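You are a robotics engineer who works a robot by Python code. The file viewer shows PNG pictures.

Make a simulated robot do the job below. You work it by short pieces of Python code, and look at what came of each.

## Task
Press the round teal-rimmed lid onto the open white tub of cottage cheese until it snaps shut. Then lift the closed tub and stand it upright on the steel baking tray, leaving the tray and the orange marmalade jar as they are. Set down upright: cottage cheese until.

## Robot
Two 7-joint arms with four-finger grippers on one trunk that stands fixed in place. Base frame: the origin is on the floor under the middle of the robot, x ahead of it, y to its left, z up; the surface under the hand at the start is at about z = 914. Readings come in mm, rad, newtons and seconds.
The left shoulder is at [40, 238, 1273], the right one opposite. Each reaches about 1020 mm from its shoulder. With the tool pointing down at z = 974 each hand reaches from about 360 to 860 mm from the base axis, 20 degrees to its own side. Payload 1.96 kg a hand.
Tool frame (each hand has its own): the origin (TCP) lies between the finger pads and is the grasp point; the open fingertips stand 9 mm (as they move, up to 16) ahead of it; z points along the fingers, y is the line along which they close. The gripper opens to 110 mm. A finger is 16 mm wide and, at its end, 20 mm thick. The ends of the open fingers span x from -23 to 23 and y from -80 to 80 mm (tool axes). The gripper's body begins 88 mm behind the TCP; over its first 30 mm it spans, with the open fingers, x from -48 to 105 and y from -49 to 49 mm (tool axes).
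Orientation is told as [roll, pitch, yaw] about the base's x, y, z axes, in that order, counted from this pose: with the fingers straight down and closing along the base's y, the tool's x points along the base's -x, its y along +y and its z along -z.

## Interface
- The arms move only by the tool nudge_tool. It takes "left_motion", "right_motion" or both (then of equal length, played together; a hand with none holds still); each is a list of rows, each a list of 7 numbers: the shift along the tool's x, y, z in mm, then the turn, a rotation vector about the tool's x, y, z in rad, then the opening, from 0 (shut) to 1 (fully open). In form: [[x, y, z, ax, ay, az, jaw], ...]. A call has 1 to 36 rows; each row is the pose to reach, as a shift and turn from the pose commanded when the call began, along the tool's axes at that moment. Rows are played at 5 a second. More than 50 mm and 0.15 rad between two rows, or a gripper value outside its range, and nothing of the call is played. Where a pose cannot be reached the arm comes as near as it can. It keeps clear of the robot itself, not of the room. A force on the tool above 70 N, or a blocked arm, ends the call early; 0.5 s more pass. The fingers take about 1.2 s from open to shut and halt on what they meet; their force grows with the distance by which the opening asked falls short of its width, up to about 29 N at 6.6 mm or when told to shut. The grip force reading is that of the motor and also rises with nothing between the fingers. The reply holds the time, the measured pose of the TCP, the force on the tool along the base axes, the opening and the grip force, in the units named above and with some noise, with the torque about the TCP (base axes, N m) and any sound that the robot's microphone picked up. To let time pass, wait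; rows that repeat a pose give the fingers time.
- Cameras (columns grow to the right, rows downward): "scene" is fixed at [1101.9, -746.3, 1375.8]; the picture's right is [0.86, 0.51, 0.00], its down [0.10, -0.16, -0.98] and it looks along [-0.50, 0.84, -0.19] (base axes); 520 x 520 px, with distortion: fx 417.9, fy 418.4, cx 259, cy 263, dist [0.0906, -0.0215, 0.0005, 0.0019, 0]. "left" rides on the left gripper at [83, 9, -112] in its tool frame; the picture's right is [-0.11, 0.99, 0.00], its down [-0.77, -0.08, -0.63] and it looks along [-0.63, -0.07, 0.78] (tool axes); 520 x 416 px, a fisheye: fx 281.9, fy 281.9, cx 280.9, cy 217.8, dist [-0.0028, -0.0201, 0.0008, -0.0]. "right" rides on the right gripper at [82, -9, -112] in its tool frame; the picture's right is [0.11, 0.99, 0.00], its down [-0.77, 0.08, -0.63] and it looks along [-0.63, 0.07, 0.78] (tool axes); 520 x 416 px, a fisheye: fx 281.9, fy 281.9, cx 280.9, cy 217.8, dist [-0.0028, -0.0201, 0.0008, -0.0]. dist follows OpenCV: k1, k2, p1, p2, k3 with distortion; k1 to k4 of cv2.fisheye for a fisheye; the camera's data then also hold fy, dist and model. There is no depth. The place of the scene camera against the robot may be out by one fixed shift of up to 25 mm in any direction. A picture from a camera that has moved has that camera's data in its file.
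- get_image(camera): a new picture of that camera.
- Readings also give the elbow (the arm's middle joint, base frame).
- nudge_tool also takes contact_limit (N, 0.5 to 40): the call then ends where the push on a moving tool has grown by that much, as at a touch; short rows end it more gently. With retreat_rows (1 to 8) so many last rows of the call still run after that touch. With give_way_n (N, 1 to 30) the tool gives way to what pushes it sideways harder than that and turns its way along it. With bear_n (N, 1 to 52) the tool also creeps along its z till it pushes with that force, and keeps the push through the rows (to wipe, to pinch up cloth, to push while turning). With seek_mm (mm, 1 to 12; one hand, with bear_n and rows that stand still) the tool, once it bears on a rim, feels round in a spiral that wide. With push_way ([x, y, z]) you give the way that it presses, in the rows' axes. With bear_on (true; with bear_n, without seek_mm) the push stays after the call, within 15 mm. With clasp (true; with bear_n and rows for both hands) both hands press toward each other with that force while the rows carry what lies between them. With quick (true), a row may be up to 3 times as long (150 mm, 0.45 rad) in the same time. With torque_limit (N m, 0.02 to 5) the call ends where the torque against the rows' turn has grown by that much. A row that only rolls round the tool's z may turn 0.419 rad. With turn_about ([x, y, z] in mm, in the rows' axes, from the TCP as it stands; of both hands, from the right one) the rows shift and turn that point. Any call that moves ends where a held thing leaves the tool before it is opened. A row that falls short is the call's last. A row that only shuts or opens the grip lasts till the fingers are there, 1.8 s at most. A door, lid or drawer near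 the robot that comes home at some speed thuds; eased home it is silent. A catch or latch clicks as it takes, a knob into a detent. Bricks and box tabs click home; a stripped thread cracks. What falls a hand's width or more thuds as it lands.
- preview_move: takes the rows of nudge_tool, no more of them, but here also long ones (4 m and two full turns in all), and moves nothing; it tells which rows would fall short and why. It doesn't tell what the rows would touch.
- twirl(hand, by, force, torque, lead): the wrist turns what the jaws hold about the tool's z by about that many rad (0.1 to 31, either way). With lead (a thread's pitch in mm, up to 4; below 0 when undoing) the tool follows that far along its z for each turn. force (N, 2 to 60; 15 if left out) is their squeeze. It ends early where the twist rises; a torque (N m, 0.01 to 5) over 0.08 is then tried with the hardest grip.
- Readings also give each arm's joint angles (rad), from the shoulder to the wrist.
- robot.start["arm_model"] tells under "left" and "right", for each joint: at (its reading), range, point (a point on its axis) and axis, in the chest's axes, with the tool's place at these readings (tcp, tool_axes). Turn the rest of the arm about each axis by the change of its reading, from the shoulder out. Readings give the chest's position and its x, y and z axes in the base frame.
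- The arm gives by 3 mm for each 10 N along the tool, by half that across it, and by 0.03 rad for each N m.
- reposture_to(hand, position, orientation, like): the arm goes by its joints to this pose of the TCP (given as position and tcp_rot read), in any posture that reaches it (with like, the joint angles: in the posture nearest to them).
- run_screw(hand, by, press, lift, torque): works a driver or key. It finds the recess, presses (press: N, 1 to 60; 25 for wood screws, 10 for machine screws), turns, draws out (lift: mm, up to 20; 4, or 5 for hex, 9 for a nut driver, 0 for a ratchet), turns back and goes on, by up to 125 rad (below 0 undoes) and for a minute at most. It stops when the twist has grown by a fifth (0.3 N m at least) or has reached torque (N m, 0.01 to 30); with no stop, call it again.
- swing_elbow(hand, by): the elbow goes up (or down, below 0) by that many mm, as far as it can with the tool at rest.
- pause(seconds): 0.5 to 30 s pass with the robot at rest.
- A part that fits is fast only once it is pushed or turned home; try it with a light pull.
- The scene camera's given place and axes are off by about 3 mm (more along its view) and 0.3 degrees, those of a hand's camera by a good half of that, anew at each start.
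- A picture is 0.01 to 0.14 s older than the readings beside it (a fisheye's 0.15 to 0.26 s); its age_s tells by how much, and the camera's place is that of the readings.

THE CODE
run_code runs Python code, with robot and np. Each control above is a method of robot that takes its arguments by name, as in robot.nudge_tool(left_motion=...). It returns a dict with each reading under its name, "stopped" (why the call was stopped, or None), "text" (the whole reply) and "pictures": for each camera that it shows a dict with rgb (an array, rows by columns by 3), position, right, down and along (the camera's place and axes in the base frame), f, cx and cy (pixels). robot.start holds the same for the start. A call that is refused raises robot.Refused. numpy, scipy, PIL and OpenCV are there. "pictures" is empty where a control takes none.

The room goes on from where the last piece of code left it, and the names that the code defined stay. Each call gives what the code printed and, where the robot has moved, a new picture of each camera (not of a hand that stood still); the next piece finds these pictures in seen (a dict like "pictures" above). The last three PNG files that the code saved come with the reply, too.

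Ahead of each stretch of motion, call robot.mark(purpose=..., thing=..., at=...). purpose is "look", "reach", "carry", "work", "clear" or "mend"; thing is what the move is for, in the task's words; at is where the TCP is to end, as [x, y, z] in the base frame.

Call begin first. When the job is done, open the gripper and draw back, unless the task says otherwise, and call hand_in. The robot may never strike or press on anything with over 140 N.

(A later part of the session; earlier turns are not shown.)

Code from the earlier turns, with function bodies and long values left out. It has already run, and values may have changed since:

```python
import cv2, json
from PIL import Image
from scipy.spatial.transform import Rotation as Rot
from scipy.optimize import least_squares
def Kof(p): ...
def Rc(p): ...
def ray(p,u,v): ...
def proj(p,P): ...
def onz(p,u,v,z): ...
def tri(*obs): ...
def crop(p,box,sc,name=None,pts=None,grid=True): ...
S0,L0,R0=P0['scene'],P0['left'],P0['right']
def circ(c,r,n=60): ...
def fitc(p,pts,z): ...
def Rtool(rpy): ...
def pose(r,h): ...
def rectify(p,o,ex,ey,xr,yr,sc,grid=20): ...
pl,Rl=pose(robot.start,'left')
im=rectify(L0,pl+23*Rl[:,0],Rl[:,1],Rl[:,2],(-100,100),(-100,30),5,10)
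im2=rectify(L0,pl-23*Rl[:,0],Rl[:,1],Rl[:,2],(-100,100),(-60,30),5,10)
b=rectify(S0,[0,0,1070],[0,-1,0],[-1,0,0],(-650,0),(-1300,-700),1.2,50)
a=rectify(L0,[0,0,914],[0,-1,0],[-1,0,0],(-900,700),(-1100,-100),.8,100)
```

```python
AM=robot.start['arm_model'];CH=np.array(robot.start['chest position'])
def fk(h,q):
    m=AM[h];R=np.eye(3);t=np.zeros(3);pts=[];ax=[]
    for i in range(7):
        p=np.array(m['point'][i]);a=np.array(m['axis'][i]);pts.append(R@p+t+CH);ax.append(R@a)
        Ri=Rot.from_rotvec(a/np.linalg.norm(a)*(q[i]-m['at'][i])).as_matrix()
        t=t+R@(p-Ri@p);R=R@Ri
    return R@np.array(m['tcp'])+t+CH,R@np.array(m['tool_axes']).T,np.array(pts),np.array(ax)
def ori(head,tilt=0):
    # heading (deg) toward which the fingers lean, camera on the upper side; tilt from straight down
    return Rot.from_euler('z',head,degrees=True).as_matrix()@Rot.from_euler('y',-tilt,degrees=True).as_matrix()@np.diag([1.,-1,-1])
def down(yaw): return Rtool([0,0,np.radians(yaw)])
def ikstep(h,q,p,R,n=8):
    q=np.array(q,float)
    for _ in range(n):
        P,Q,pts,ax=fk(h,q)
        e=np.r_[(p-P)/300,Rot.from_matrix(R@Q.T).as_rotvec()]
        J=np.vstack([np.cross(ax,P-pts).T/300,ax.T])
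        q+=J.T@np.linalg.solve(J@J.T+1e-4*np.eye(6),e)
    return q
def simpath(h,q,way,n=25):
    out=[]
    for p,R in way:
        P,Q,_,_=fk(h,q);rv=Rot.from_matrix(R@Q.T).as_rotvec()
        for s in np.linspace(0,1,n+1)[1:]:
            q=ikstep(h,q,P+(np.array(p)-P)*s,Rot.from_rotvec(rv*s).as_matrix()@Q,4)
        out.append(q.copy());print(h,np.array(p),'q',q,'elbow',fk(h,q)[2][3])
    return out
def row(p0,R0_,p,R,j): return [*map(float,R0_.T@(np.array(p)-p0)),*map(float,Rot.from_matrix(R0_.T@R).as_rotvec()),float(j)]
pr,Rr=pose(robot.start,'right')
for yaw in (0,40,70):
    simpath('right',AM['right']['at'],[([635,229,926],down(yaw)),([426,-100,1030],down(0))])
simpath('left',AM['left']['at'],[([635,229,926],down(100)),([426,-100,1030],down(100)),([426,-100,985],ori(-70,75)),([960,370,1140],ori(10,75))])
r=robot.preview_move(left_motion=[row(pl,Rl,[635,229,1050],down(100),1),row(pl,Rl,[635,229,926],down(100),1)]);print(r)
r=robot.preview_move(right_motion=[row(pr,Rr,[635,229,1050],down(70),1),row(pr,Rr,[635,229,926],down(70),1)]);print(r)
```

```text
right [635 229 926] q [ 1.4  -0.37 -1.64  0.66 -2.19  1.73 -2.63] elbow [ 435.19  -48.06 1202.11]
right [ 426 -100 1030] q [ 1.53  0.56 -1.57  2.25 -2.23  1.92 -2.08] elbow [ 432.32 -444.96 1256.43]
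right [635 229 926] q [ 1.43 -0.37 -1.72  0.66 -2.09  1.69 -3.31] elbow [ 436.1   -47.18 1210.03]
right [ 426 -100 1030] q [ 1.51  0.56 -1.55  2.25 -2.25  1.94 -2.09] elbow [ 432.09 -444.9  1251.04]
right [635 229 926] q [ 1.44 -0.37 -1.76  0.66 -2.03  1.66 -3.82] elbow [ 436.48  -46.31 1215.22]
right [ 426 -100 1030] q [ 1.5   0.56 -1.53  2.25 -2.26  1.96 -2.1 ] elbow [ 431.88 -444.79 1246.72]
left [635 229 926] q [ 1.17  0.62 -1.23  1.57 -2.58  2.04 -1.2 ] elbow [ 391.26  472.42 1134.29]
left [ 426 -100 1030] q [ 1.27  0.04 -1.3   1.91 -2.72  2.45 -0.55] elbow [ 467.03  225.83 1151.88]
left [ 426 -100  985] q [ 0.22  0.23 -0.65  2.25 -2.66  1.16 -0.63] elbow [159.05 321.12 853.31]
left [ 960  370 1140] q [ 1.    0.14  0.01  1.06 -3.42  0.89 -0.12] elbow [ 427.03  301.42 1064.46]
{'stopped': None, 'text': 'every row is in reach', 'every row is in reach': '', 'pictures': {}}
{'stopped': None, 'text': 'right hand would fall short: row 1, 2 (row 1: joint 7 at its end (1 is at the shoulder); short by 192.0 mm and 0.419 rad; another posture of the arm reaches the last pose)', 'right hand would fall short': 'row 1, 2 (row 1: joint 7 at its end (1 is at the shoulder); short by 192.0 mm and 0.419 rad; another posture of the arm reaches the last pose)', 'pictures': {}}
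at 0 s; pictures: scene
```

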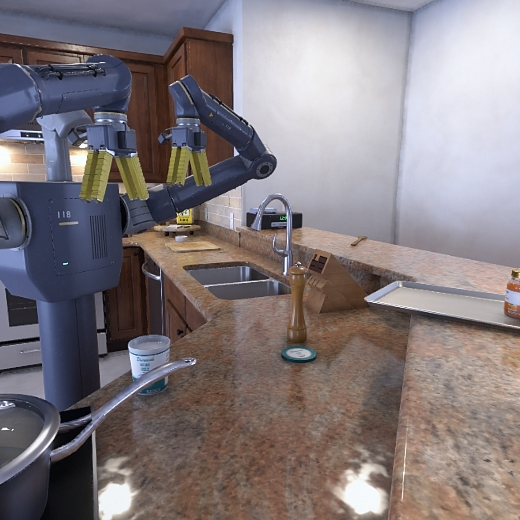

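```python
for yaw in (-10,-22,-35):
  for dy in (0,12):
    r=robot.preview_move(right_motion=[row(pr,Rr,[635,229+dy,1050],down(yaw),1),row(pr,Rr,[635,229+dy,926],down(yaw),1)]);print(yaw,dy,r['text'])
def swivel(h,q):
    _,_,pts,_=fk(h,q);S,E,W=pts[1],pts[3],pts[5];n=(W-S)/np.linalg.norm(W-S)
    up=np.array([0,0,1.])-n*n[2];up/=np.linalg.norm(up);out=np.cross(up,n)*(1 if h=='left' else -1)
    return np.degrees(np.arctan2((E-S)@up,(E-S)@out))
def ik(h,p,R,sw,q0):
    lo,hi=np.array(AM[h]['range']).T
    def f(q):
        P,Q,_,_=fk(h,q);return np.r_[(P-p)/300,Rot.from_matrix(R@Q.T).as_rotvec(),(swivel(h,q)-sw)/100]
    s=least_squares(f,np.clip(q0,lo+1e-3,hi-1e-3),bounds=(lo,hi));return s.x,s.cost
def allik(h,p,R,sws=(-30,0,30,60)):
    for sw in sws:
        got=[]
        for w in ([-2,1.5,0],[2,1.5,0],[0,1.5,2],[0,1.5,-2],[1,-1.5,2],[-1,-1.5,-2],[0,-1.5,0]):
            q,c=ik(h,np.array(p,float),R,sw,[1.3,.6,-1.3,1.7,*w])
            if c<1e-7 and not any(np.abs(q-g).max()<.05 for g in got): got.append(q);print('  sw',sw,q,'elbow',fk(h,q)[2][3].round())
print('start sw',swivel('left',AM['left']['at']),swivel('right',AM['right']['at']))
for hd in (-90,-65):
    print('tub',hd);allik('left',[426,-100,985],ori(hd,75))
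for hd in (0,15):
    print('tray',hd);allik('left',[960,370,1140],ori(hd,75))
```

```text
-10 0 every row is in reach
-10 12 every row is in reach
-22 0 every row is in reach
-22 12 every row is in reach
-35 0 every row is in reach
-35 12 every row is in reach
start sw -17.148448781039026 -4.789732304428379
tub -90
  sw -30 [ 0.71  0.53 -1.15  2.08 -1.92  0.67 -0.68] elbow [309. 439. 982.]
  sw -30 [ 0.71  0.53 -1.15  2.08  1.57 -0.67  2.8 ] elbow [309. 439. 981.]
  sw 0 [ 1.17  0.58 -1.75  2.08 -2.02  0.11 -0.1 ] elbow [ 395.  456. 1117.]
  sw 30 [ 1.57  0.41 -2.29  2.08 -1.28 -0.47 -0.35] elbow [ 456.  393. 1253.]
  sw 30 [ 1.57  0.41 -2.29  2.08  1.62  0.47  2.55] elbow [ 456.  393. 1253.]
tub -65
  sw -30 [ 0.67  0.53 -1.29  2.29  0.4  -0.79 -2.3 ] elbow [296. 434. 967.]
  sw 0 [ 1.15  0.52 -1.86  2.29  2.59  0.84  1.22] elbow [ 401.  433. 1102.]
  sw 0 [ 1.15  0.52 -1.86  2.29 -0.12 -0.84 -1.48] elbow [ 401.  433. 1102.]
  sw 30 [ 1.54  0.31 -2.35  2.29 -0.34 -1.14 -0.78] elbow [ 468.  352. 1237.]
  sw 30 [ 1.54  0.31 -2.35  2.29  2.19  1.14  1.74] elbow [ 468.  352. 1237.]
tray 0
  sw -30 [ 1.19  0.56 -0.93  1.05  0.61 -0.65 -2.33] elbow [ 409.  453. 1149.]
  sw 0 [ 1.45  0.64 -1.55  1.05  0.51 -0.51 -1.81] elbow [ 413.  476. 1230.]
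  sw 30 [ 1.72  0.57 -2.17  1.05  0.25 -0.42 -1.1 ] elbow [ 425.  456. 1312.]
tray 15
  sw -30 [ 1.21  0.49 -0.96  1.05  0.34 -0.94 -1.88] elbow [ 424.  423. 1148.]
  sw 0 [ 1.46  0.56 -1.56  1.05  0.47 -0.89 -1.49] elbow [ 431.  446. 1230.]
  sw 30 [ 1.71  0.49 -2.16  1.05  0.55 -0.79 -1.09] elbow [ 441.  425. 1312.]
at 0 s; pictures: scene
```

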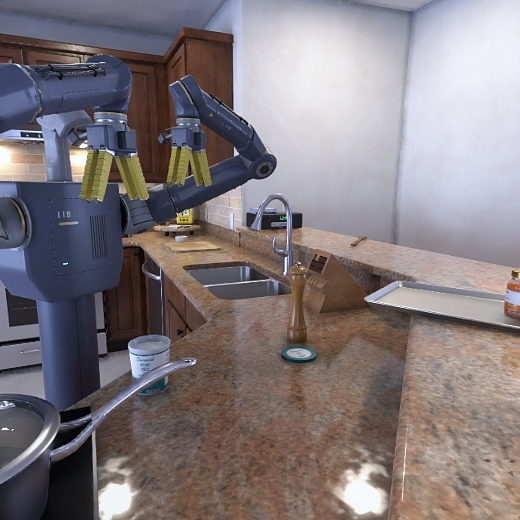

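```python
CH=np.array([0,0,1273.])
cmd={h:[np.array(AM[h]['tcp'])+CH,Rot.from_matrix(np.array(AM[h]['tool_axes']).T).as_matrix(),1.0] for h in('left','right')}
def path(h,p,R=None,j=None,via=(),step=42,astep=.13,nmin=3):
    p0,R0_,j0=cmd[h];R=R0_ if R is None else R;j=j0 if j is None else j
    C=np.array([p0,*via,p],float);rv=Rot.from_matrix(R@R0_.T).as_rotvec()
    def bez(s):
        B=C.copy()
        while len(B)>1:B=B[:-1]*(1-s)+B[1:]*s
        return B[0]
    for n in range(nmin,37):
        t=(np.arange(n)+.5)/n;v=np.minimum(1,np.minimum(t,1-t)/.25);S=np.r_[0,np.cumsum(v)/v.sum()]
        P=np.array([bez(s) for s in S])
        if np.linalg.norm(np.diff(P,axis=0),axis=1).max()<=step and np.diff(S).max()*np.linalg.norm(rv)<=astep:break
    return [(P[i],Rot.from_rotvec(rv*S[i]).as_matrix()@R0_,float(np.clip(j0+(j-j0)*S[i],0,1))) for i in range(1,n+1)]
def rows(h,W): return [row(cmd[h][0],cmd[h][1],*w) for w in W]
LOG=[]
def play(left=None,right=None,**kw):
    a={h+'_motion':rows(h,W) for h,W in(('left',left),('right',right)) if W}
    r=robot.nudge_tool(**a,**kw);LOG.append(r)
    for h,W in(('left',left),('right',right)):
        if W: cmd[h]=[np.array(W[-1][0],float),W[-1][1],W[-1][2]]
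    print(r['text']);return r
W=path('right',[634,222,990],down(-24),1,via=[[600,150,1150]])
print(len(W),robot.preview_move(right_motion=rows('right',W))['text'])
robot.mark(purpose='reach',thing='round teal-rimmed lid',at=[635,229,926])
r1=play(right=W)
```

```text
23 every row is in reach
time_s: 5.0
left_position: [304.8, 200.9, 1370.6]
left_tcp_rot: [-0.003, 0.001, 0.11]
left_ft_force: [0.1, 1.0, -0.9]
left_moment: [0.0, 0.01, -0.01]
left_finger_gap: 110.0
left_finger_force: 0.1
left_joint angles: [2.037, 0.716, -1.019, 2.208, -1.744, 2.557, -2.286]
left_elbow: [346.8, 505.3, 1447.5]
right_position: [633.6, 221.9, 990.5]
right_tcp_rot: [0.0, 0.004, -0.417]
right_ft_force: [0.2, 0.5, 0.3]
right_moment: [0.03, -0.03, 0.01]
right_finger_gap: 109.9
right_finger_force: 0.0
right_joint angles: [1.491, -0.319, -1.6, 0.775, -2.196, 1.831, -2.206]
right_elbow: [449.5, -65.3, 1240.5]
right joints allow a turn about the tool's z of: [5.411, -0.873]
chest position: [0.3, 0.7, 1272.9]
chest axes: [[1.0, 0.0, 0.0], [0.0, 1.0, -0.0001], [0.0, 0.0001, 1.0]]
at 5 s; pictures: scene, right
```

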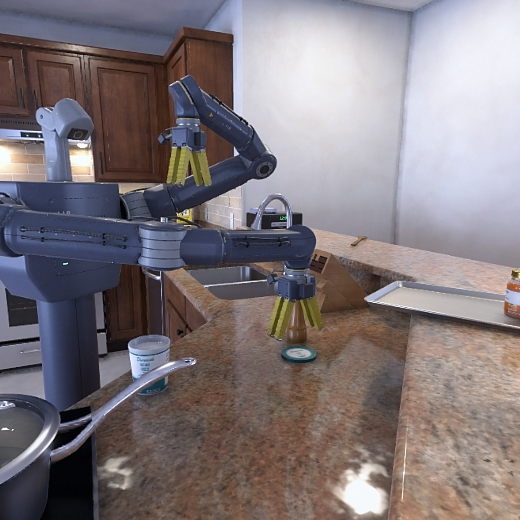

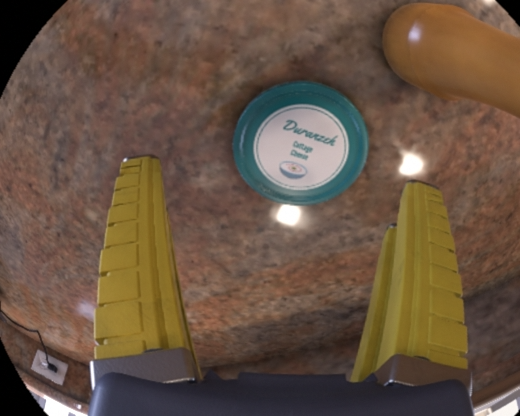

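```python
R1=seen['right'];S1=seen['scene'];L1=robot.get_image(camera='left')['pictures']['left']
p1,Q1=pose(r1,'right')
a=rectify(R1,[0,0,922],[1,0,0],[0,1,0],(570,700),(165,295),6,10)
b=rectify(R1,p1+23*Q1[:,0],Q1[:,1],Q1[:,2],(-100,100),(-100,30),5,10)
Image.fromarray(a).save('a.png');Image.fromarray(b).save('b.png')
Image.fromarray(np.hstack([crop(S1,(250,220,350,370),6),crop(L1,(220,180,400,330),6)])).save('c.png')
print(Q1.T@(R1['position']-p1))
```

```text
[  82.64   -8.52 -111.17]
at 5 s; pictures: a.png, b.png, c.png
```

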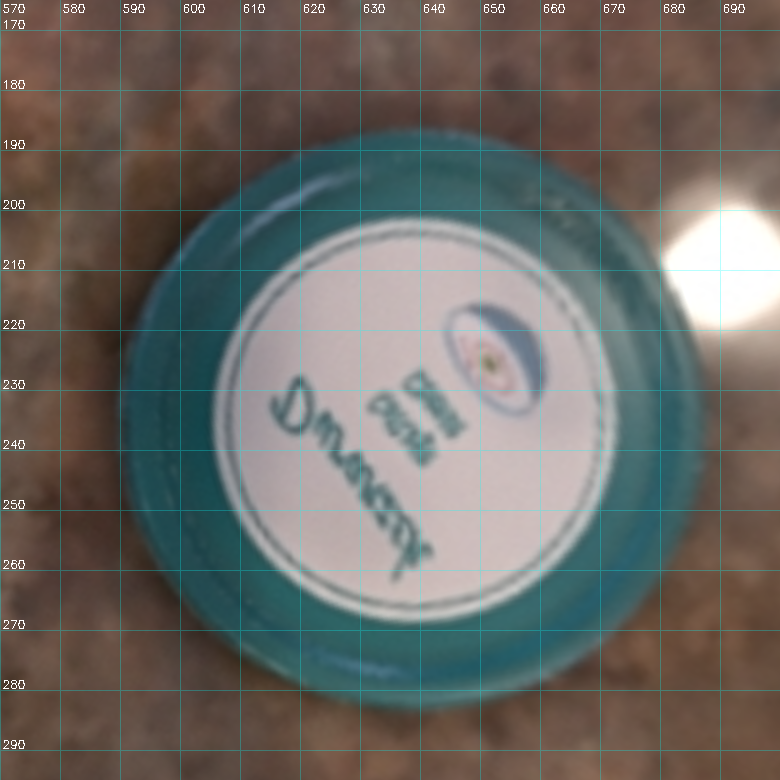

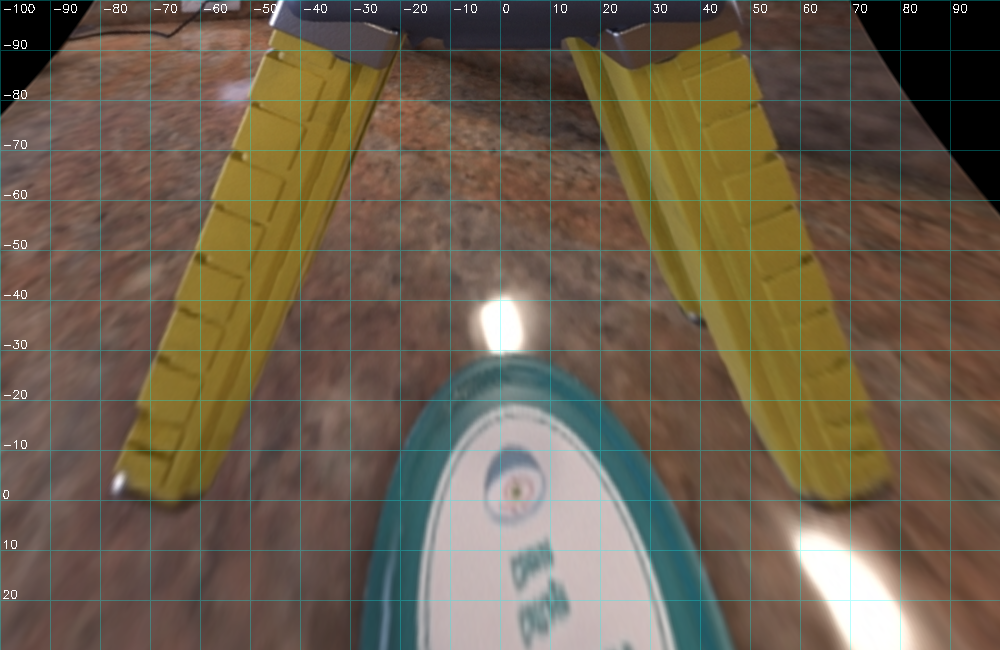

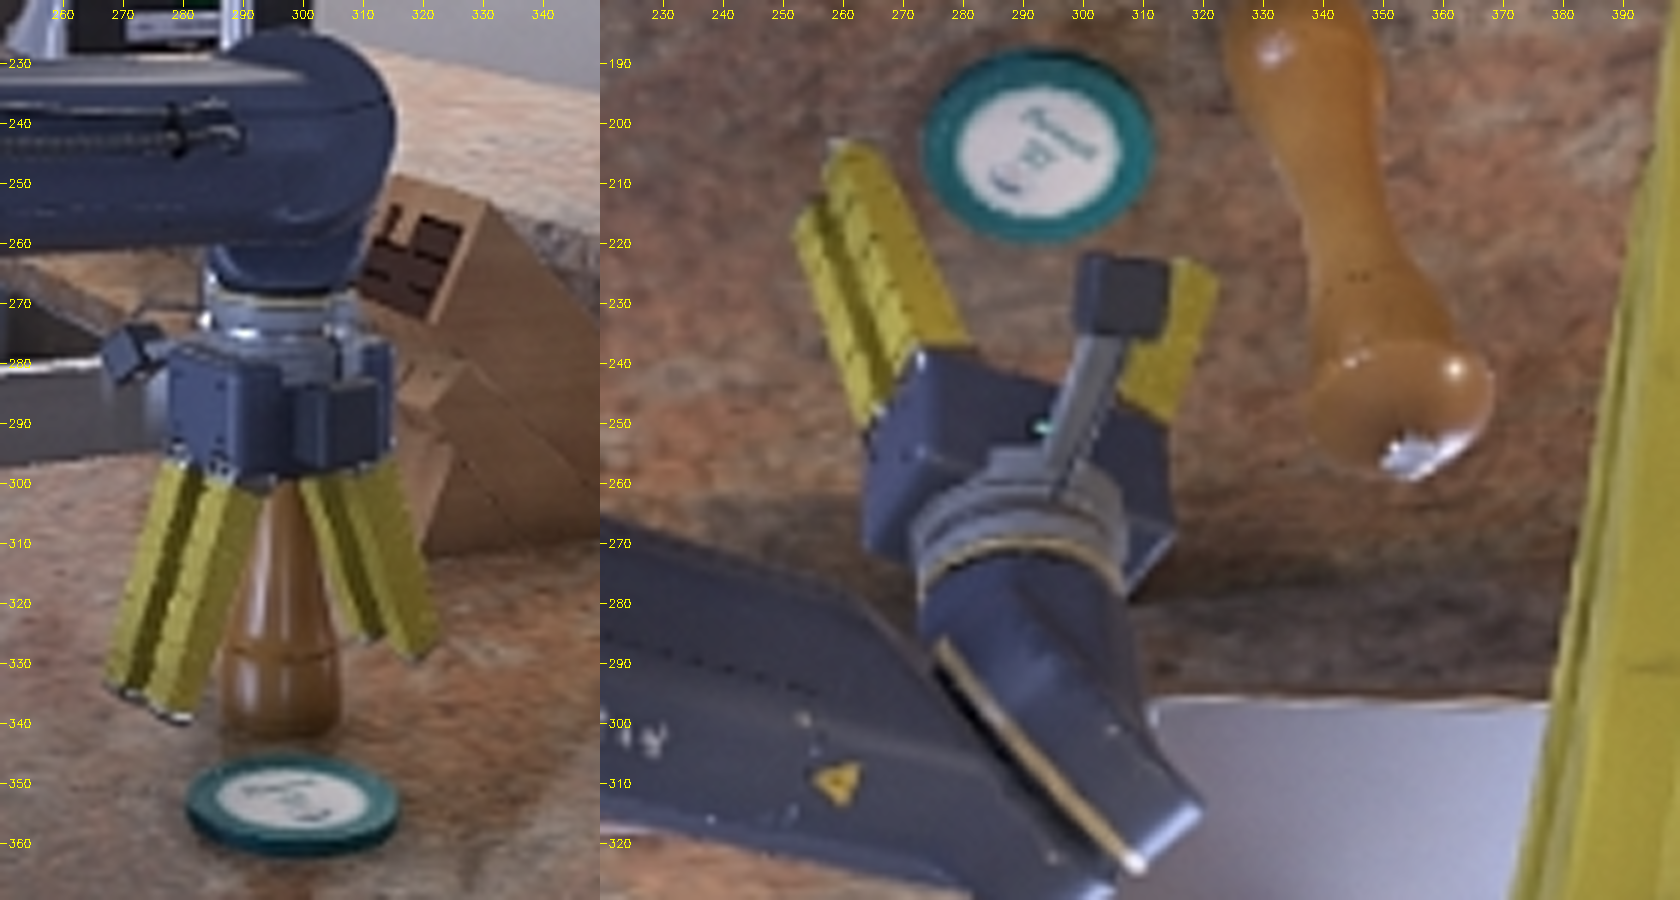

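```python
def gray(im): 
    g=im.astype(np.float32).mean(2);return cv2.GaussianBlur(g,(0,0),1.8)-cv2.GaussianBlur(g,(0,0),9)
def matches(pa,pb,xr,yr,z=914,half=28,sr=16,stepm=30,th=.6):
    A=gray(rectify(pa,[0,0,z],[1,0,0],[0,1,0],xr,yr,1,0));B=gray(rectify(pb,[0,0,z],[1,0,0],[0,1,0],xr,yr,1,0));out=[]
    for y in range(half+sr,A.shape[0]-half-sr-1,stepm):
        for x in range(half+sr,A.shape[1]-half-sr-1,stepm):
            t=A[y-half:y+half+1,x-half:x+half+1]
            if t.std()<1.5 or np.abs(t).max()>28: continue
            m=cv2.matchTemplate(B[y-half-sr:y+half+sr+1,x-half-sr:x+half+sr+1],t,cv2.TM_CCOEFF_NORMED)
            j,i=np.unravel_index(m.argmax(),m.shape)
            if m[j,i]<th or not(0<i<2*sr and 0<j<2*sr):continue
            dx=i-sr+.5*(m[j,i-1]-m[j,i+1])/(m[j,i-1]-2*m[j,i]+m[j,i+1]);dy=j-sr+.5*(m[j-1,i]-m[j+1,i])/(m[j-1,i]-2*m[j,i]+m[j+1,i])
            X=np.array([xr[0]+x,yr[0]+y,z],float);out.append((proj(pa,X)[0],proj(pb,X+[dx,dy,0])[0],X,(dx,dy)))
    return out
MS=[]
for n,(pa,pb) in dict(R1R0=(R1,R0),R1L0=(R1,L0),R0L0=(R0,L0),R0S=(R0,S0),L0S=(L0,S0),R1S=(R1,S0)).items():
    m=matches(pa,pb,(280,950),(-400,500));MS.append((pa,pb,m));print(n,len(m),np.median([k[3] for k in m],axis=0) if m else None)
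for p_,n in((R0,'right'),(R1,'right'),(L0,'left'),(L1,'left'),(S0,'scene'),(S1,'scene')):p_['name']=n
IDX=dict(right=0,left=6,scene=12)
def corr(p,x=None):
    x=CAL if x is None else x
    d=x[IDX[p['name']]:][:6];M=Rc(p).T;q=dict(p);q['position']=p['position']+M@d[:3]
    M=M@Rot.from_rotvec(np.radians(d[3:])).as_matrix();q['right'],q['down'],q['along']=M.T;return q
def prep(MS): return [(pa,pb,np.array([Rc(pa)@ray(pa,*k[0]) for k in m]),np.array([Rc(pb)@ray(pb,*k[1]) for k in m])) for pa,pb,m in MS if m]
PM=prep(MS)
def hit(p,D,z):
    D=D@Rc(p);return (p['position']+D*((z-p['position'][2])/D[:,2:]))[:,:2]
sig=np.r_[[1.6]*3,[.18]*3,[1.6]*3,[.18]*3,[12]*3,[.3]*3,1.]
def res(x):
    return np.concatenate([((hit(corr(pa,x),A,914+x[18])-hit(corr(pb,x),B,914+x[18]))/(1.5 if pb['name']=='scene' else .8)).ravel() for pa,pb,A,B in PM]+[x/sig])
f=least_squares(res,np.zeros(19),loss='soft_l1');CAL=f.x;print(CAL[:6],CAL[6:12],CAL[12:18],CAL[18],np.median(np.abs(f.fun)))
print('tool offs R',Q1.T@(corr(R1)['position']-R1['position']),'L',Rl.T@(corr(L0)['position']-L0['position']))
uv=proj(R1,[639,234.9,922])[0]
print(tri((corr(R1),*uv),(corr(S0),298.3,352.6),(corr(L0),292.7,204.9),(corr(R0),385.5,218.8)))
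for z in (1018,1021,1024):
    print(z,'R',fitc(corr(R0),[(243.4,124),(300.8,123),(273,149.6),(272,98.3),(252,142),(293,141),(294,108)],z),
    'L',fitc(corr(L0),[(108.3,146),(131,169.5),(113,161),(141,165),(112,134),(147,150)],z),
    'S',fitc(corr(S0),[(127.6,344.5),(169.8,340),(152,334.5),(145,349.5),(138,336.6),(160,347)],z))
```

```text
R1R0 114 [0.67 1.79]
R1L0 86 [-4.41 -4.96]
R0L0 262 [-4.32 -6.07]
R0S 284 [ 7.35 -4.91]
L0S 256 [11.99  0.8 ]
R1S 125 [ 8.16 -3.91]
[-0.53 -2.86 -1.17  0.06  0.12  0.04] [ 3.73  1.24 -2.32  0.06  0.22  0.08] [-9.85 -1.13  9.25  0.03  0.1  -0.17] -0.7014079898557842 0.12832496671906787
tool offs R [ 2.89 -0.85  0.89] L [ 0.1   3.75 -2.59]
(array([635.75, 236.2 , 920.8 ]), [0.5, 0.4, 0.3, 0.6])
1018 R (array([425.65, -98.42,  45.53]), np.float64(0.58)) L (array([ 425.03, -102.01,   45.98]), np.float64(1.14)) S (array([413.94, -89.71,  45.63]), np.float64(0.36))
1021 R (array([424.56, -98.57,  45.21]), np.float64(0.58)) L (array([ 423.71, -100.06,   45.69]), np.float64(1.14)) S (array([419.61, -95.2 ,  45.24]), np.float64(0.36))
1024 R (array([423.47, -98.72,  44.9 ]), np.float64(0.57)) L (array([422.4 , -98.11,  45.39]), np.float64(1.13)) S (array([ 425.28, -100.69,   44.86]), np.float64(0.35))
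at 5 s; pictures: none, as the robot has not moved
```

```python
robot.mark(purpose='reach',thing='round teal-rimmed lid',at=[636,236,926])
r2=play(right=path('right',[636,236.2,934],j=.9,via=[[636,236,970]],step=20))
r3=play(right=path('right',[636,236.2,921],step=1.6),contact_limit=2.5)
```

```text
time_s: 6.5
left_position: [304.8, 200.8, 1370.7]
left_tcp_rot: [-0.003, 0.001, 0.11]
left_ft_force: [1.2, 0.6, 0.6]
left_moment: [0.01, 0.01, -0.02]
left_finger_gap: 110.0
left_finger_force: 0.1
left_joint angles: [2.037, 0.716, -1.019, 2.208, -1.744, 2.557, -2.286]
left_elbow: [346.8, 505.3, 1447.5]
right_position: [635.3, 236.7, 932.7]
right_tcp_rot: [-0.006, 0.0, -0.417]
right_ft_force: [0.4, 0.0, -0.2]
right_moment: [-0.01, -0.06, 0.03]
right_finger_gap: 100.2
right_finger_force: 0.8
right_joint angles: [1.407, -0.403, -1.635, 0.604, -2.197, 1.747, -2.246]
right_elbow: [427.6, -33.8, 1207.8]
right joints allow a turn about the tool's z of: [2.618, -0.698]
chest position: [0.2, 0.6, 1272.9]
chest axes: [[1.0, 0.0, 0.0], [0.0, 1.0, 0.0], [0.0, 0.0, 1.0]]
time_s: 8.6
left_position: [304.7, 200.9, 1370.7]
left_tcp_rot: [-0.003, 0.001, 0.11]
left_ft_force: [-0.4, 0.4, 0.0]
left_moment: [0.02, 0.0, -0.01]
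left_finger_gap: 110.0
left_finger_force: 0.0
left_joint angles: [2.037, 0.716, -1.019, 2.208, -1.744, 2.557, -2.286]
left_elbow: [348.7, 508.5, 1444.6]
right_position: [635.9, 236.6, 925.7]
right_tcp_rot: [-0.004, -0.002, -0.417]
right_ft_force: [0.3, -1.5, -0.1]
right_moment: [0.04, -0.02, 0.02]
right_finger_gap: 100.2
right_finger_force: 0.7
right_joint angles: [1.396, -0.408, -1.639, 0.585, -2.197, 1.735, -2.251]
right_elbow: [426.2, -34.9, 1199.1]
right joints allow a turn about the tool's z of: [2.443, -0.698]
chest position: [0.3, 0.6, 1272.9]
chest axes: [[1.0, 0.0, 0.0], [0.0, 1.0, 0.0], [0.0, 0.0, 1.0]]
stopped in row 8 (right hand): the force on the tool changed by as much as was asked; the commanded pose now lies on the row's line, as far along as the tool got
at 9 s; pictures: scene, right
```

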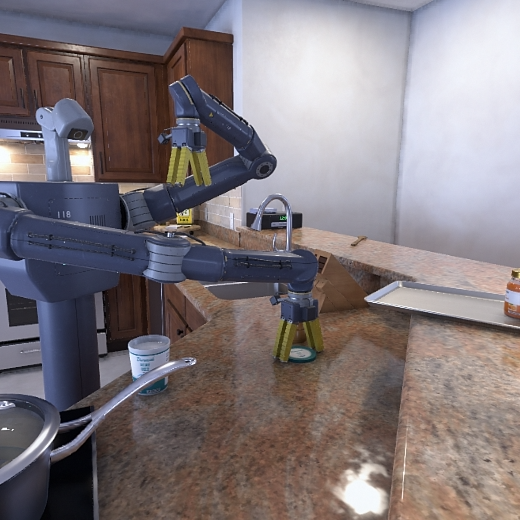

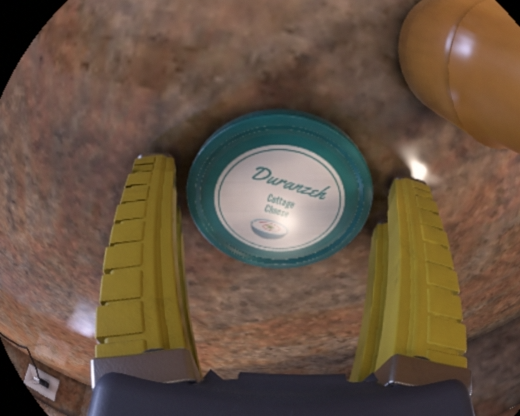

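```python
def cam(n,p=None):
    p=dict(seen[n] if p is None else p);p['name']=n;return corr(p)
cmd['right'][0]=np.array([636,236.2,925.9])
R3=cam('right');S3=cam('scene');p3,Q3=pose(r3,'right')
a=rectify(R3,[p3[0],p3[1],922],Q3[:,1],-Q3[:,0],(-80,80),(-65,65),6,10)
b=rectify(R3,p3+23*Q3[:,0],Q3[:,1],Q3[:,2],(-100,100),(-100,30),5,10)
Image.fromarray(a).save('a.png');Image.fromarray(b).save('b.png')
crop(S3,(260,310,340,375),12,'c.png')
```

```text
at 9 s; pictures: a.png, b.png, c.png
```

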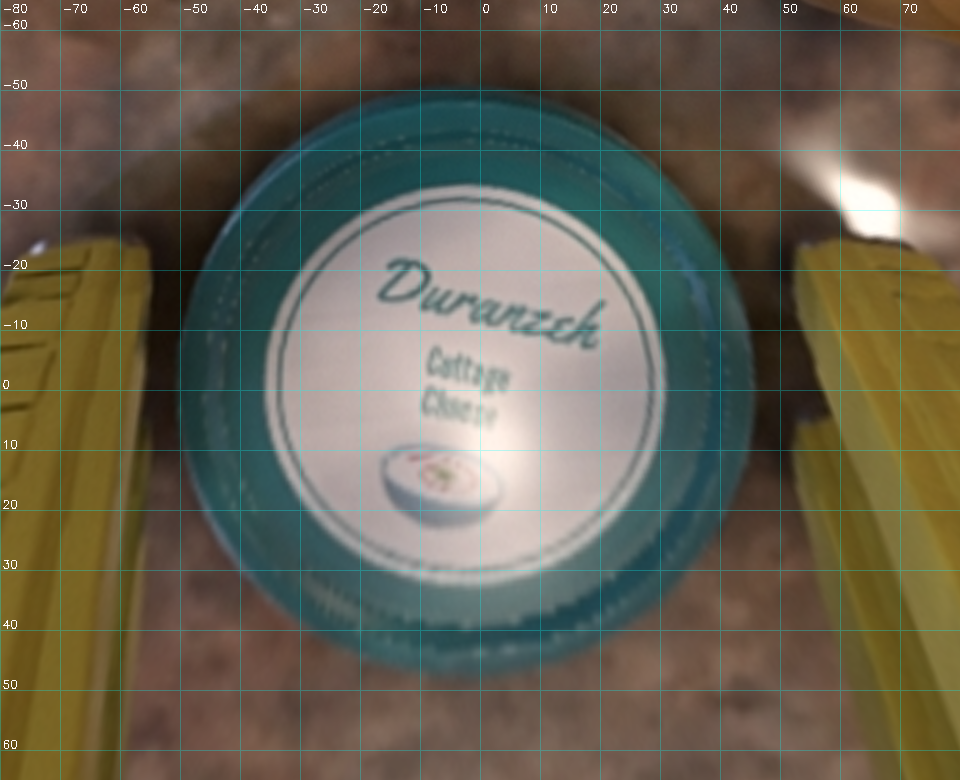

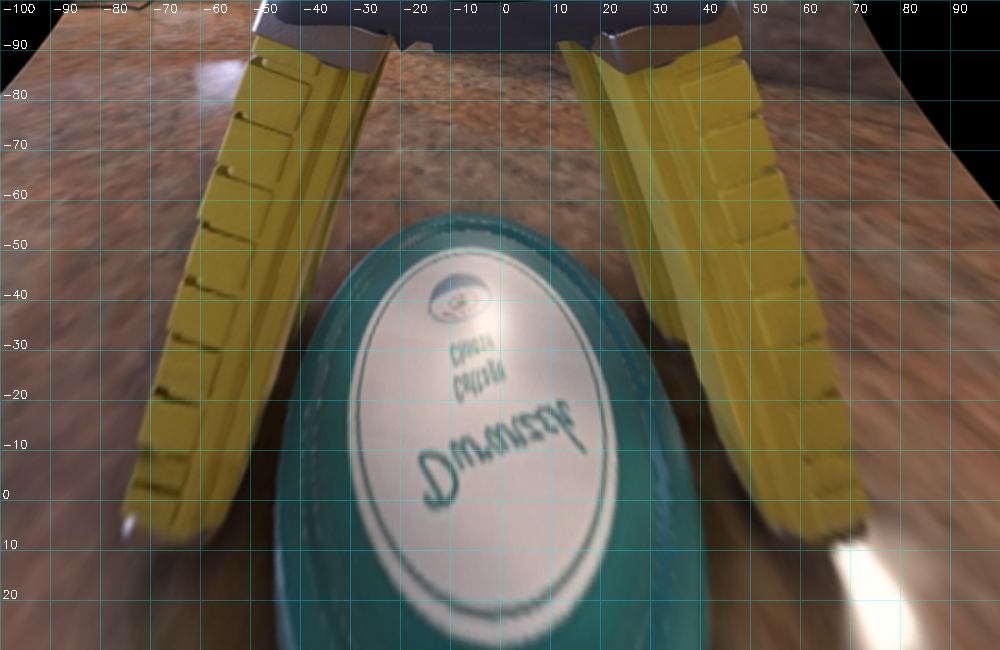

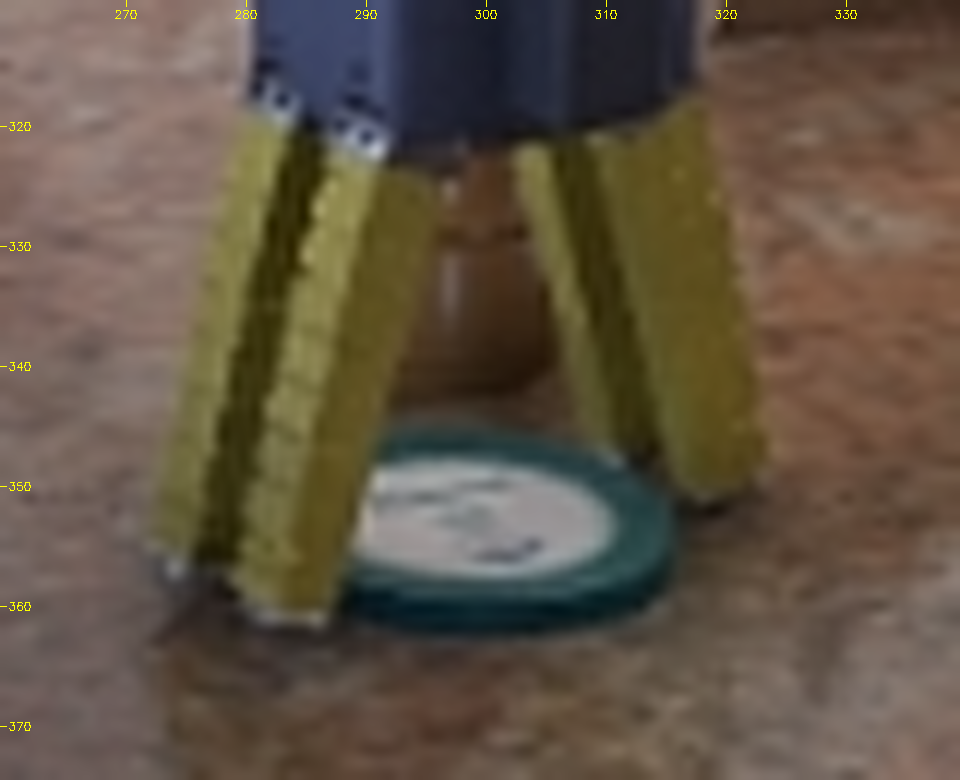

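```python
robot.mark(purpose='reach',thing='round teal-rimmed lid',at=[636,235.5,926.5])
g=np.array([635.6,235.3,926.7]);Rg=cmd['right'][1]
r4=play(right=[(g,Rg,.86),(g,Rg,.82),(g,Rg,.78),(g,Rg,.78),(g,Rg,.78)])
if r4['right_finger_force']>8 and r4['right_finger_gap']>87:
    robot.mark(purpose='carry',thing='round teal-rimmed lid',at=[424,-99,1030])
    r5=play(right=path('right',[615,200,1000],via=[[635,235,975]],step=22))
```

```text
time_s: 10.4
left_position: [304.7, 200.8, 1370.7]
left_tcp_rot: [-0.003, 0.001, 0.11]
left_ft_force: [-0.9, 0.3, -0.4]
left_mean force: [0.04, -0.18, 0.09]
left_moment: [-0.02, 0.01, 0.01]
left_finger_gap: 110.0
left_finger_force: 0.0
left_joint angles: [2.037, 0.716, -1.019, 2.208, -1.744, 2.557, -2.286]
left_elbow: [346.6, 505.6, 1449.9]
right_position: [636.1, 234.8, 927.9]
right_tcp_rot: [0.0, -0.002, -0.418]
right_ft_force: [1.6, 0.6, 1.8]
right_mean force: [0.85, 0.95, 2.22]
right_moment: [-0.01, -0.07, -0.03]
right_finger_gap: 90.2
right_finger_force: 13.1
right_joint angles: [1.398, -0.394, -1.637, 0.616, -2.199, 1.733, -2.234]
right_elbow: [428.8, -38.4, 1199.5]
right joints allow a turn about the tool's z of: [2.967, -0.698]
chest position: [0.2, 0.6, 1272.9]
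chest axes: [[1.0, 0.0, 0.0001], [0.0, 1.0, 0.0], [-0.0001, 0.0, 1.0]]
time_s: 12.1
left_position: [304.8, 200.9, 1370.6]
left_tcp_rot: [-0.003, 0.001, 0.11]
left_ft_force: [0.5, 0.2, -0.1]
left_moment: [0.0, -0.04, 0.01]
left_finger_gap: 110.0
left_finger_force: 0.1
left_joint angles: [2.035, 0.716, -1.019, 2.208, -1.744, 2.557, -2.285]
left_elbow: [347.6, 507.8, 1446.8]
right_position: [613.6, 200.0, 1001.3]
right_tcp_rot: [0.0, 0.0, -0.418]
right_ft_force: [0.2, 0.1, -0.6]
right_moment: [0.01, -0.05, 0.0]
right_finger_gap: 89.8
right_finger_force: 12.1
right_joint angles: [1.52, -0.218, -1.618, 0.995, -2.171, 1.831, -2.086]
right_elbow: [465.6, -108.7, 1248.3]
right joints allow a turn about the tool's z of: [5.411, -0.873]
chest position: [0.3, 0.6, 1272.9]
chest axes: [[1.0, 0.0, 0.0], [0.0, 1.0, 0.0], [0.0, 0.0, 1.0]]
at 12 s; pictures: scene, right
```

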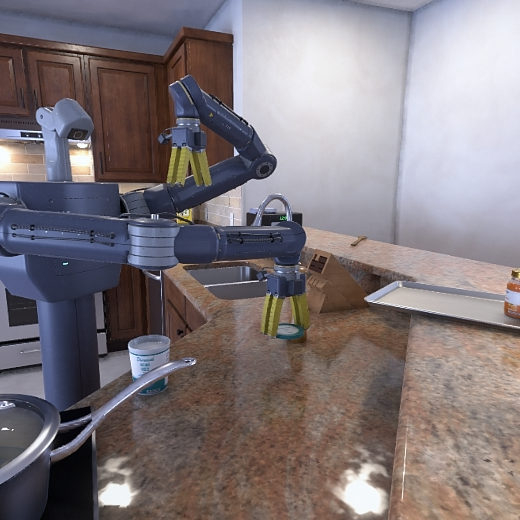

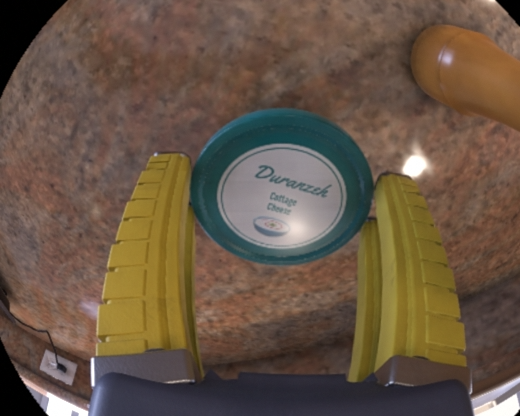

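```python
from scipy.ndimage import map_coordinates,gaussian_filter1d
R5=cam('right');p5,Q5=pose(r5,'right')
def edge(p,c,ex,ey,r,dr,chan,sign,angs=None):
    img=p['rgb'].astype(float)@np.array(chan,float);out=[]
    for t in (np.linspace(0,2*np.pi,72,endpoint=False) if angs is None else angs):
        rs=np.arange(r-dr,r+dr,.05);P=np.array(c)+rs[:,None]*(np.cos(t)*np.array(ex)+np.sin(t)*np.array(ey));uv=proj(p,P)
        v=gaussian_filter1d(map_coordinates(img,[uv[:,1],uv[:,0]],order=1),8,order=1,mode='nearest')
        k=np.argmax(sign*v if sign else np.abs(v));out.append(uv[k])
    return np.array(out)
def fit3(p,uv,c0,r,Q=np.eye(3)):
    D=np.array([ray(p,*k) for k in uv])@Q;o=Q.T@(p['position']-c0)
    def f(a):
        n=np.array([a[3],a[4],1.]);X=o+D*(((a[:3]-o)@n)/(D@n))[:,None];return np.linalg.norm(X-a[:3],axis=1)-r
    s=least_squares(f,np.zeros(5),loss='soft_l1',f_scale=.2);return s.x[:3],np.degrees(s.x[3:]),np.median(np.abs(s.fun)).round(3)
X,Y=[1,0,0],[0,1,0]
R1c=corr(R1)
e1=edge(R1c,[635.7,236.2,921],X,Y,34,1.8,[1,0,0],-1);e3=edge(R3,[634.7,234.5,921],X,Y,34,1.8,[1,0,0],-1)
print(fit3(R1c,e1,np.array([636,236,921.]),33.3));print(fit3(R3,e3,np.array([636,236,921.]),33.3))
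print('in hand before',fit3(R3,e3,p3,33.3,Q3))
e5=edge(R5,p5+Q5@[1.5,-1.3,5],X,Y,34,2,[1,0,0],-1);print('in hand',fit3(R5,e5,p5,33.3,Q5))
crop(R5,(160,90,410,290),4,'a.png',e5)
print('handle end',tri((corr(S0),190,361),(corr(L0),89,268)))
print('pot rim',[onz(corr(R0),u,v,1130) for u,v in((88,175),(45,115),(65,216),(12,150))], onz(corr(S0),60,416,1130), onz(corr(S0),0,394,1130))
```

```text
(array([-0.67, -0.06,  1.62]), array([-0.01,  0.04]), np.float64(0.046))
(array([-2.05, -1.36,  1.27]), array([0.  , 0.15]), np.float64(0.029))
in hand before (array([ 1.  , -2.57,  3.44]), array([0.06, 0.09]), np.float64(0.029))
in hand (array([ 0.22, -1.44,  4.65]), array([-0.63, -0.3 ]), np.float64(0.086))
handle end (array([ 692.62, -279.66, 1106.98]), [1.3, 1.3])
pot rim [array([ 501.99, -373.2 , 1130.  ]), array([ 403.27, -450.3 , 1130.  ]), array([ 602.31, -454.46, 1130.  ]), array([ 471.1 , -566.35, 1130.  ])] [ 697.2  -492.65 1130.  ] [ 594.19 -496.2  1130.  ]
at 12 s; pictures: a.png
```

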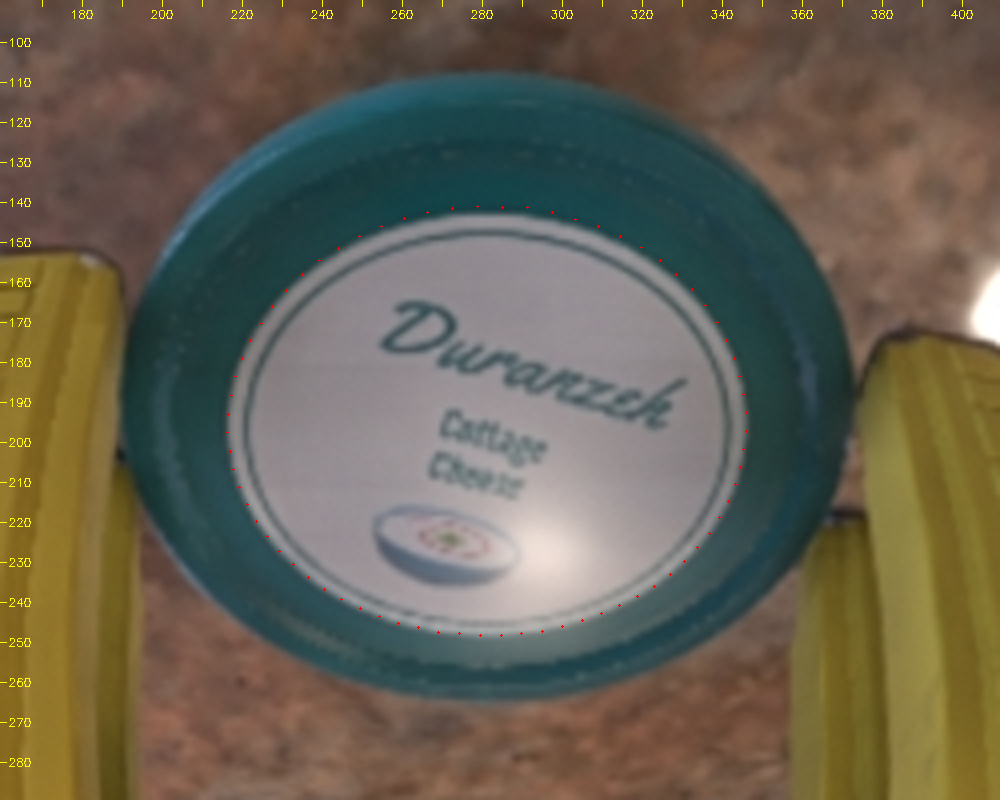

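```python
e5=edge(R5,p5+Q5@[0,-1.4,5],X,Y,33.6,1.6,[1,0,0],-1);print('in hand',fit3(R5,e5,p5,33.3,Q5))
W=path('right',[424,-98,1052],down(-15),via=[[560,120,1090],[424,-98,1110]])
print(len(W),robot.preview_move(right_motion=rows('right',W))['text'])
simpath('right',r5['right_joint angles'],[(W[len(W)//2][0],W[len(W)//2][1]),(W[-1][0],W[-1][1])])
robot.mark(purpose='carry',thing='round teal-rimmed lid',at=[424,-98,1034])
r6=play(right=W)
```

```text
in hand (array([-0.3 , -1.51,  4.54]), array([ 0.6 , -0.05]), np.float64(0.035))
16 every row is in reach
right [ 479.14  -10.21 1084.45] q [ 1.62  0.34 -1.53  1.97 -2.14  1.96 -1.82] elbow [ 467.51 -354.72 1297.31]
right [ 424.  -98. 1052.] q [ 1.57  0.55 -1.55  2.25 -2.18  1.93 -1.81] elbow [ 433.79 -442.85 1274.47]
time_s: 13.5
left_position: [304.9, 201.2, 1370.5]
left_tcp_rot: [-0.003, 0.001, 0.11]
left_ft_force: [-0.6, -0.1, -0.5]
left_moment: [-0.03, 0.02, 0.03]
left_finger_gap: 110.0
left_finger_force: 0.0
left_joint angles: [2.035, 0.716, -1.019, 2.208, -1.744, 2.557, -2.285]
left_elbow: [347.6, 507.8, 1446.8]
right_position: [575.5, 141.6, 1042.4]
right_tcp_rot: [-0.001, -0.007, -0.387]
right_ft_force: [0.1, -0.9, 0.1]
right_moment: [-0.01, -0.02, 0.0]
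right_finger_gap: 84.7
right_finger_force: 1.1
right_joint angles: [1.574, -0.035, -1.581, 1.358, -2.178, 1.897, -1.97]
right_elbow: [479.1, -188.1, 1273.5]
right joints allow a turn about the tool's z of: [5.236, -1.047]
chest position: [0.4, 0.8, 1272.9]
chest axes: [[1.0, 0.0002, -0.0001], [-0.0002, 1.0, -0.0002], [0.0001, 0.0002, 1.0]]
heard: thud
stopped in row 5 (right hand): the held thing left the tool; the commanded pose is now the measured one
at 13 s; pictures: scene, right
```

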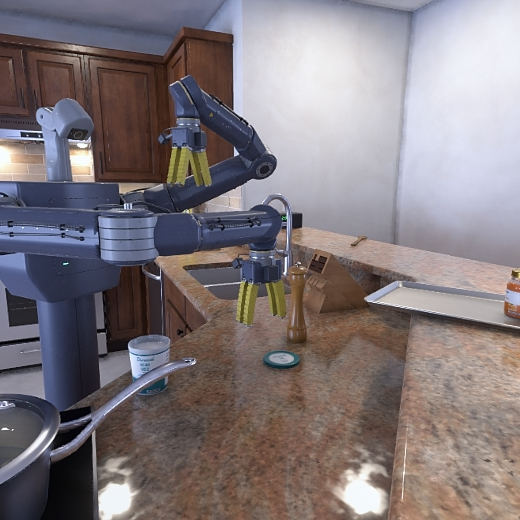

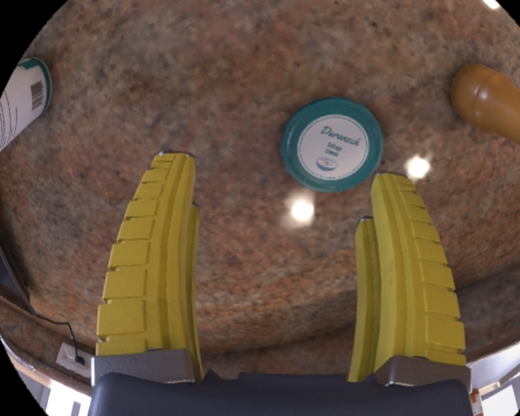

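```python
p6,Q6=pose(r6,'right');cmd['right']=[p6.copy(),Q6.copy(),.78]
R6=cam('right');S6=cam('scene')
ims=[rectify(c,p+23*Q[:,0],Q[:,1],Q[:,2],(-85,85),(-45,20),8,10) for c,p,Q in((R3,p3,Q3),(R5,p5,Q5),(R6,p6,Q6))]
Image.fromarray((255*(np.vstack(ims)/255.)**.7).astype(np.uint8)).save('a.png')
ims=[np.vstack([crop(c,(125,140,225,240),5),crop(c,(340,160,440,260),5)]) for c in(R3,R5,R6)]
Image.fromarray((255*(np.hstack(ims)/255.)**.7).astype(np.uint8)).save('b.png')
c=onz(R6,333,147,922);e6=edge(R6,c,X,Y,33.8,2,[1,0,0],-1);ff=fit3(R6,e6,c,33.3);print(c,ff,fitc(R6,e6,922.3))
```

```text
[607.65 181.15 922.  ] (array([ 0.64, -0.11,  1.51]), array([-0.53,  0.01]), np.float64(0.072)) (array([608.94, 181.12,  33.55]), np.float64(0.13))
at 13 s; pictures: a.png, b.png
```

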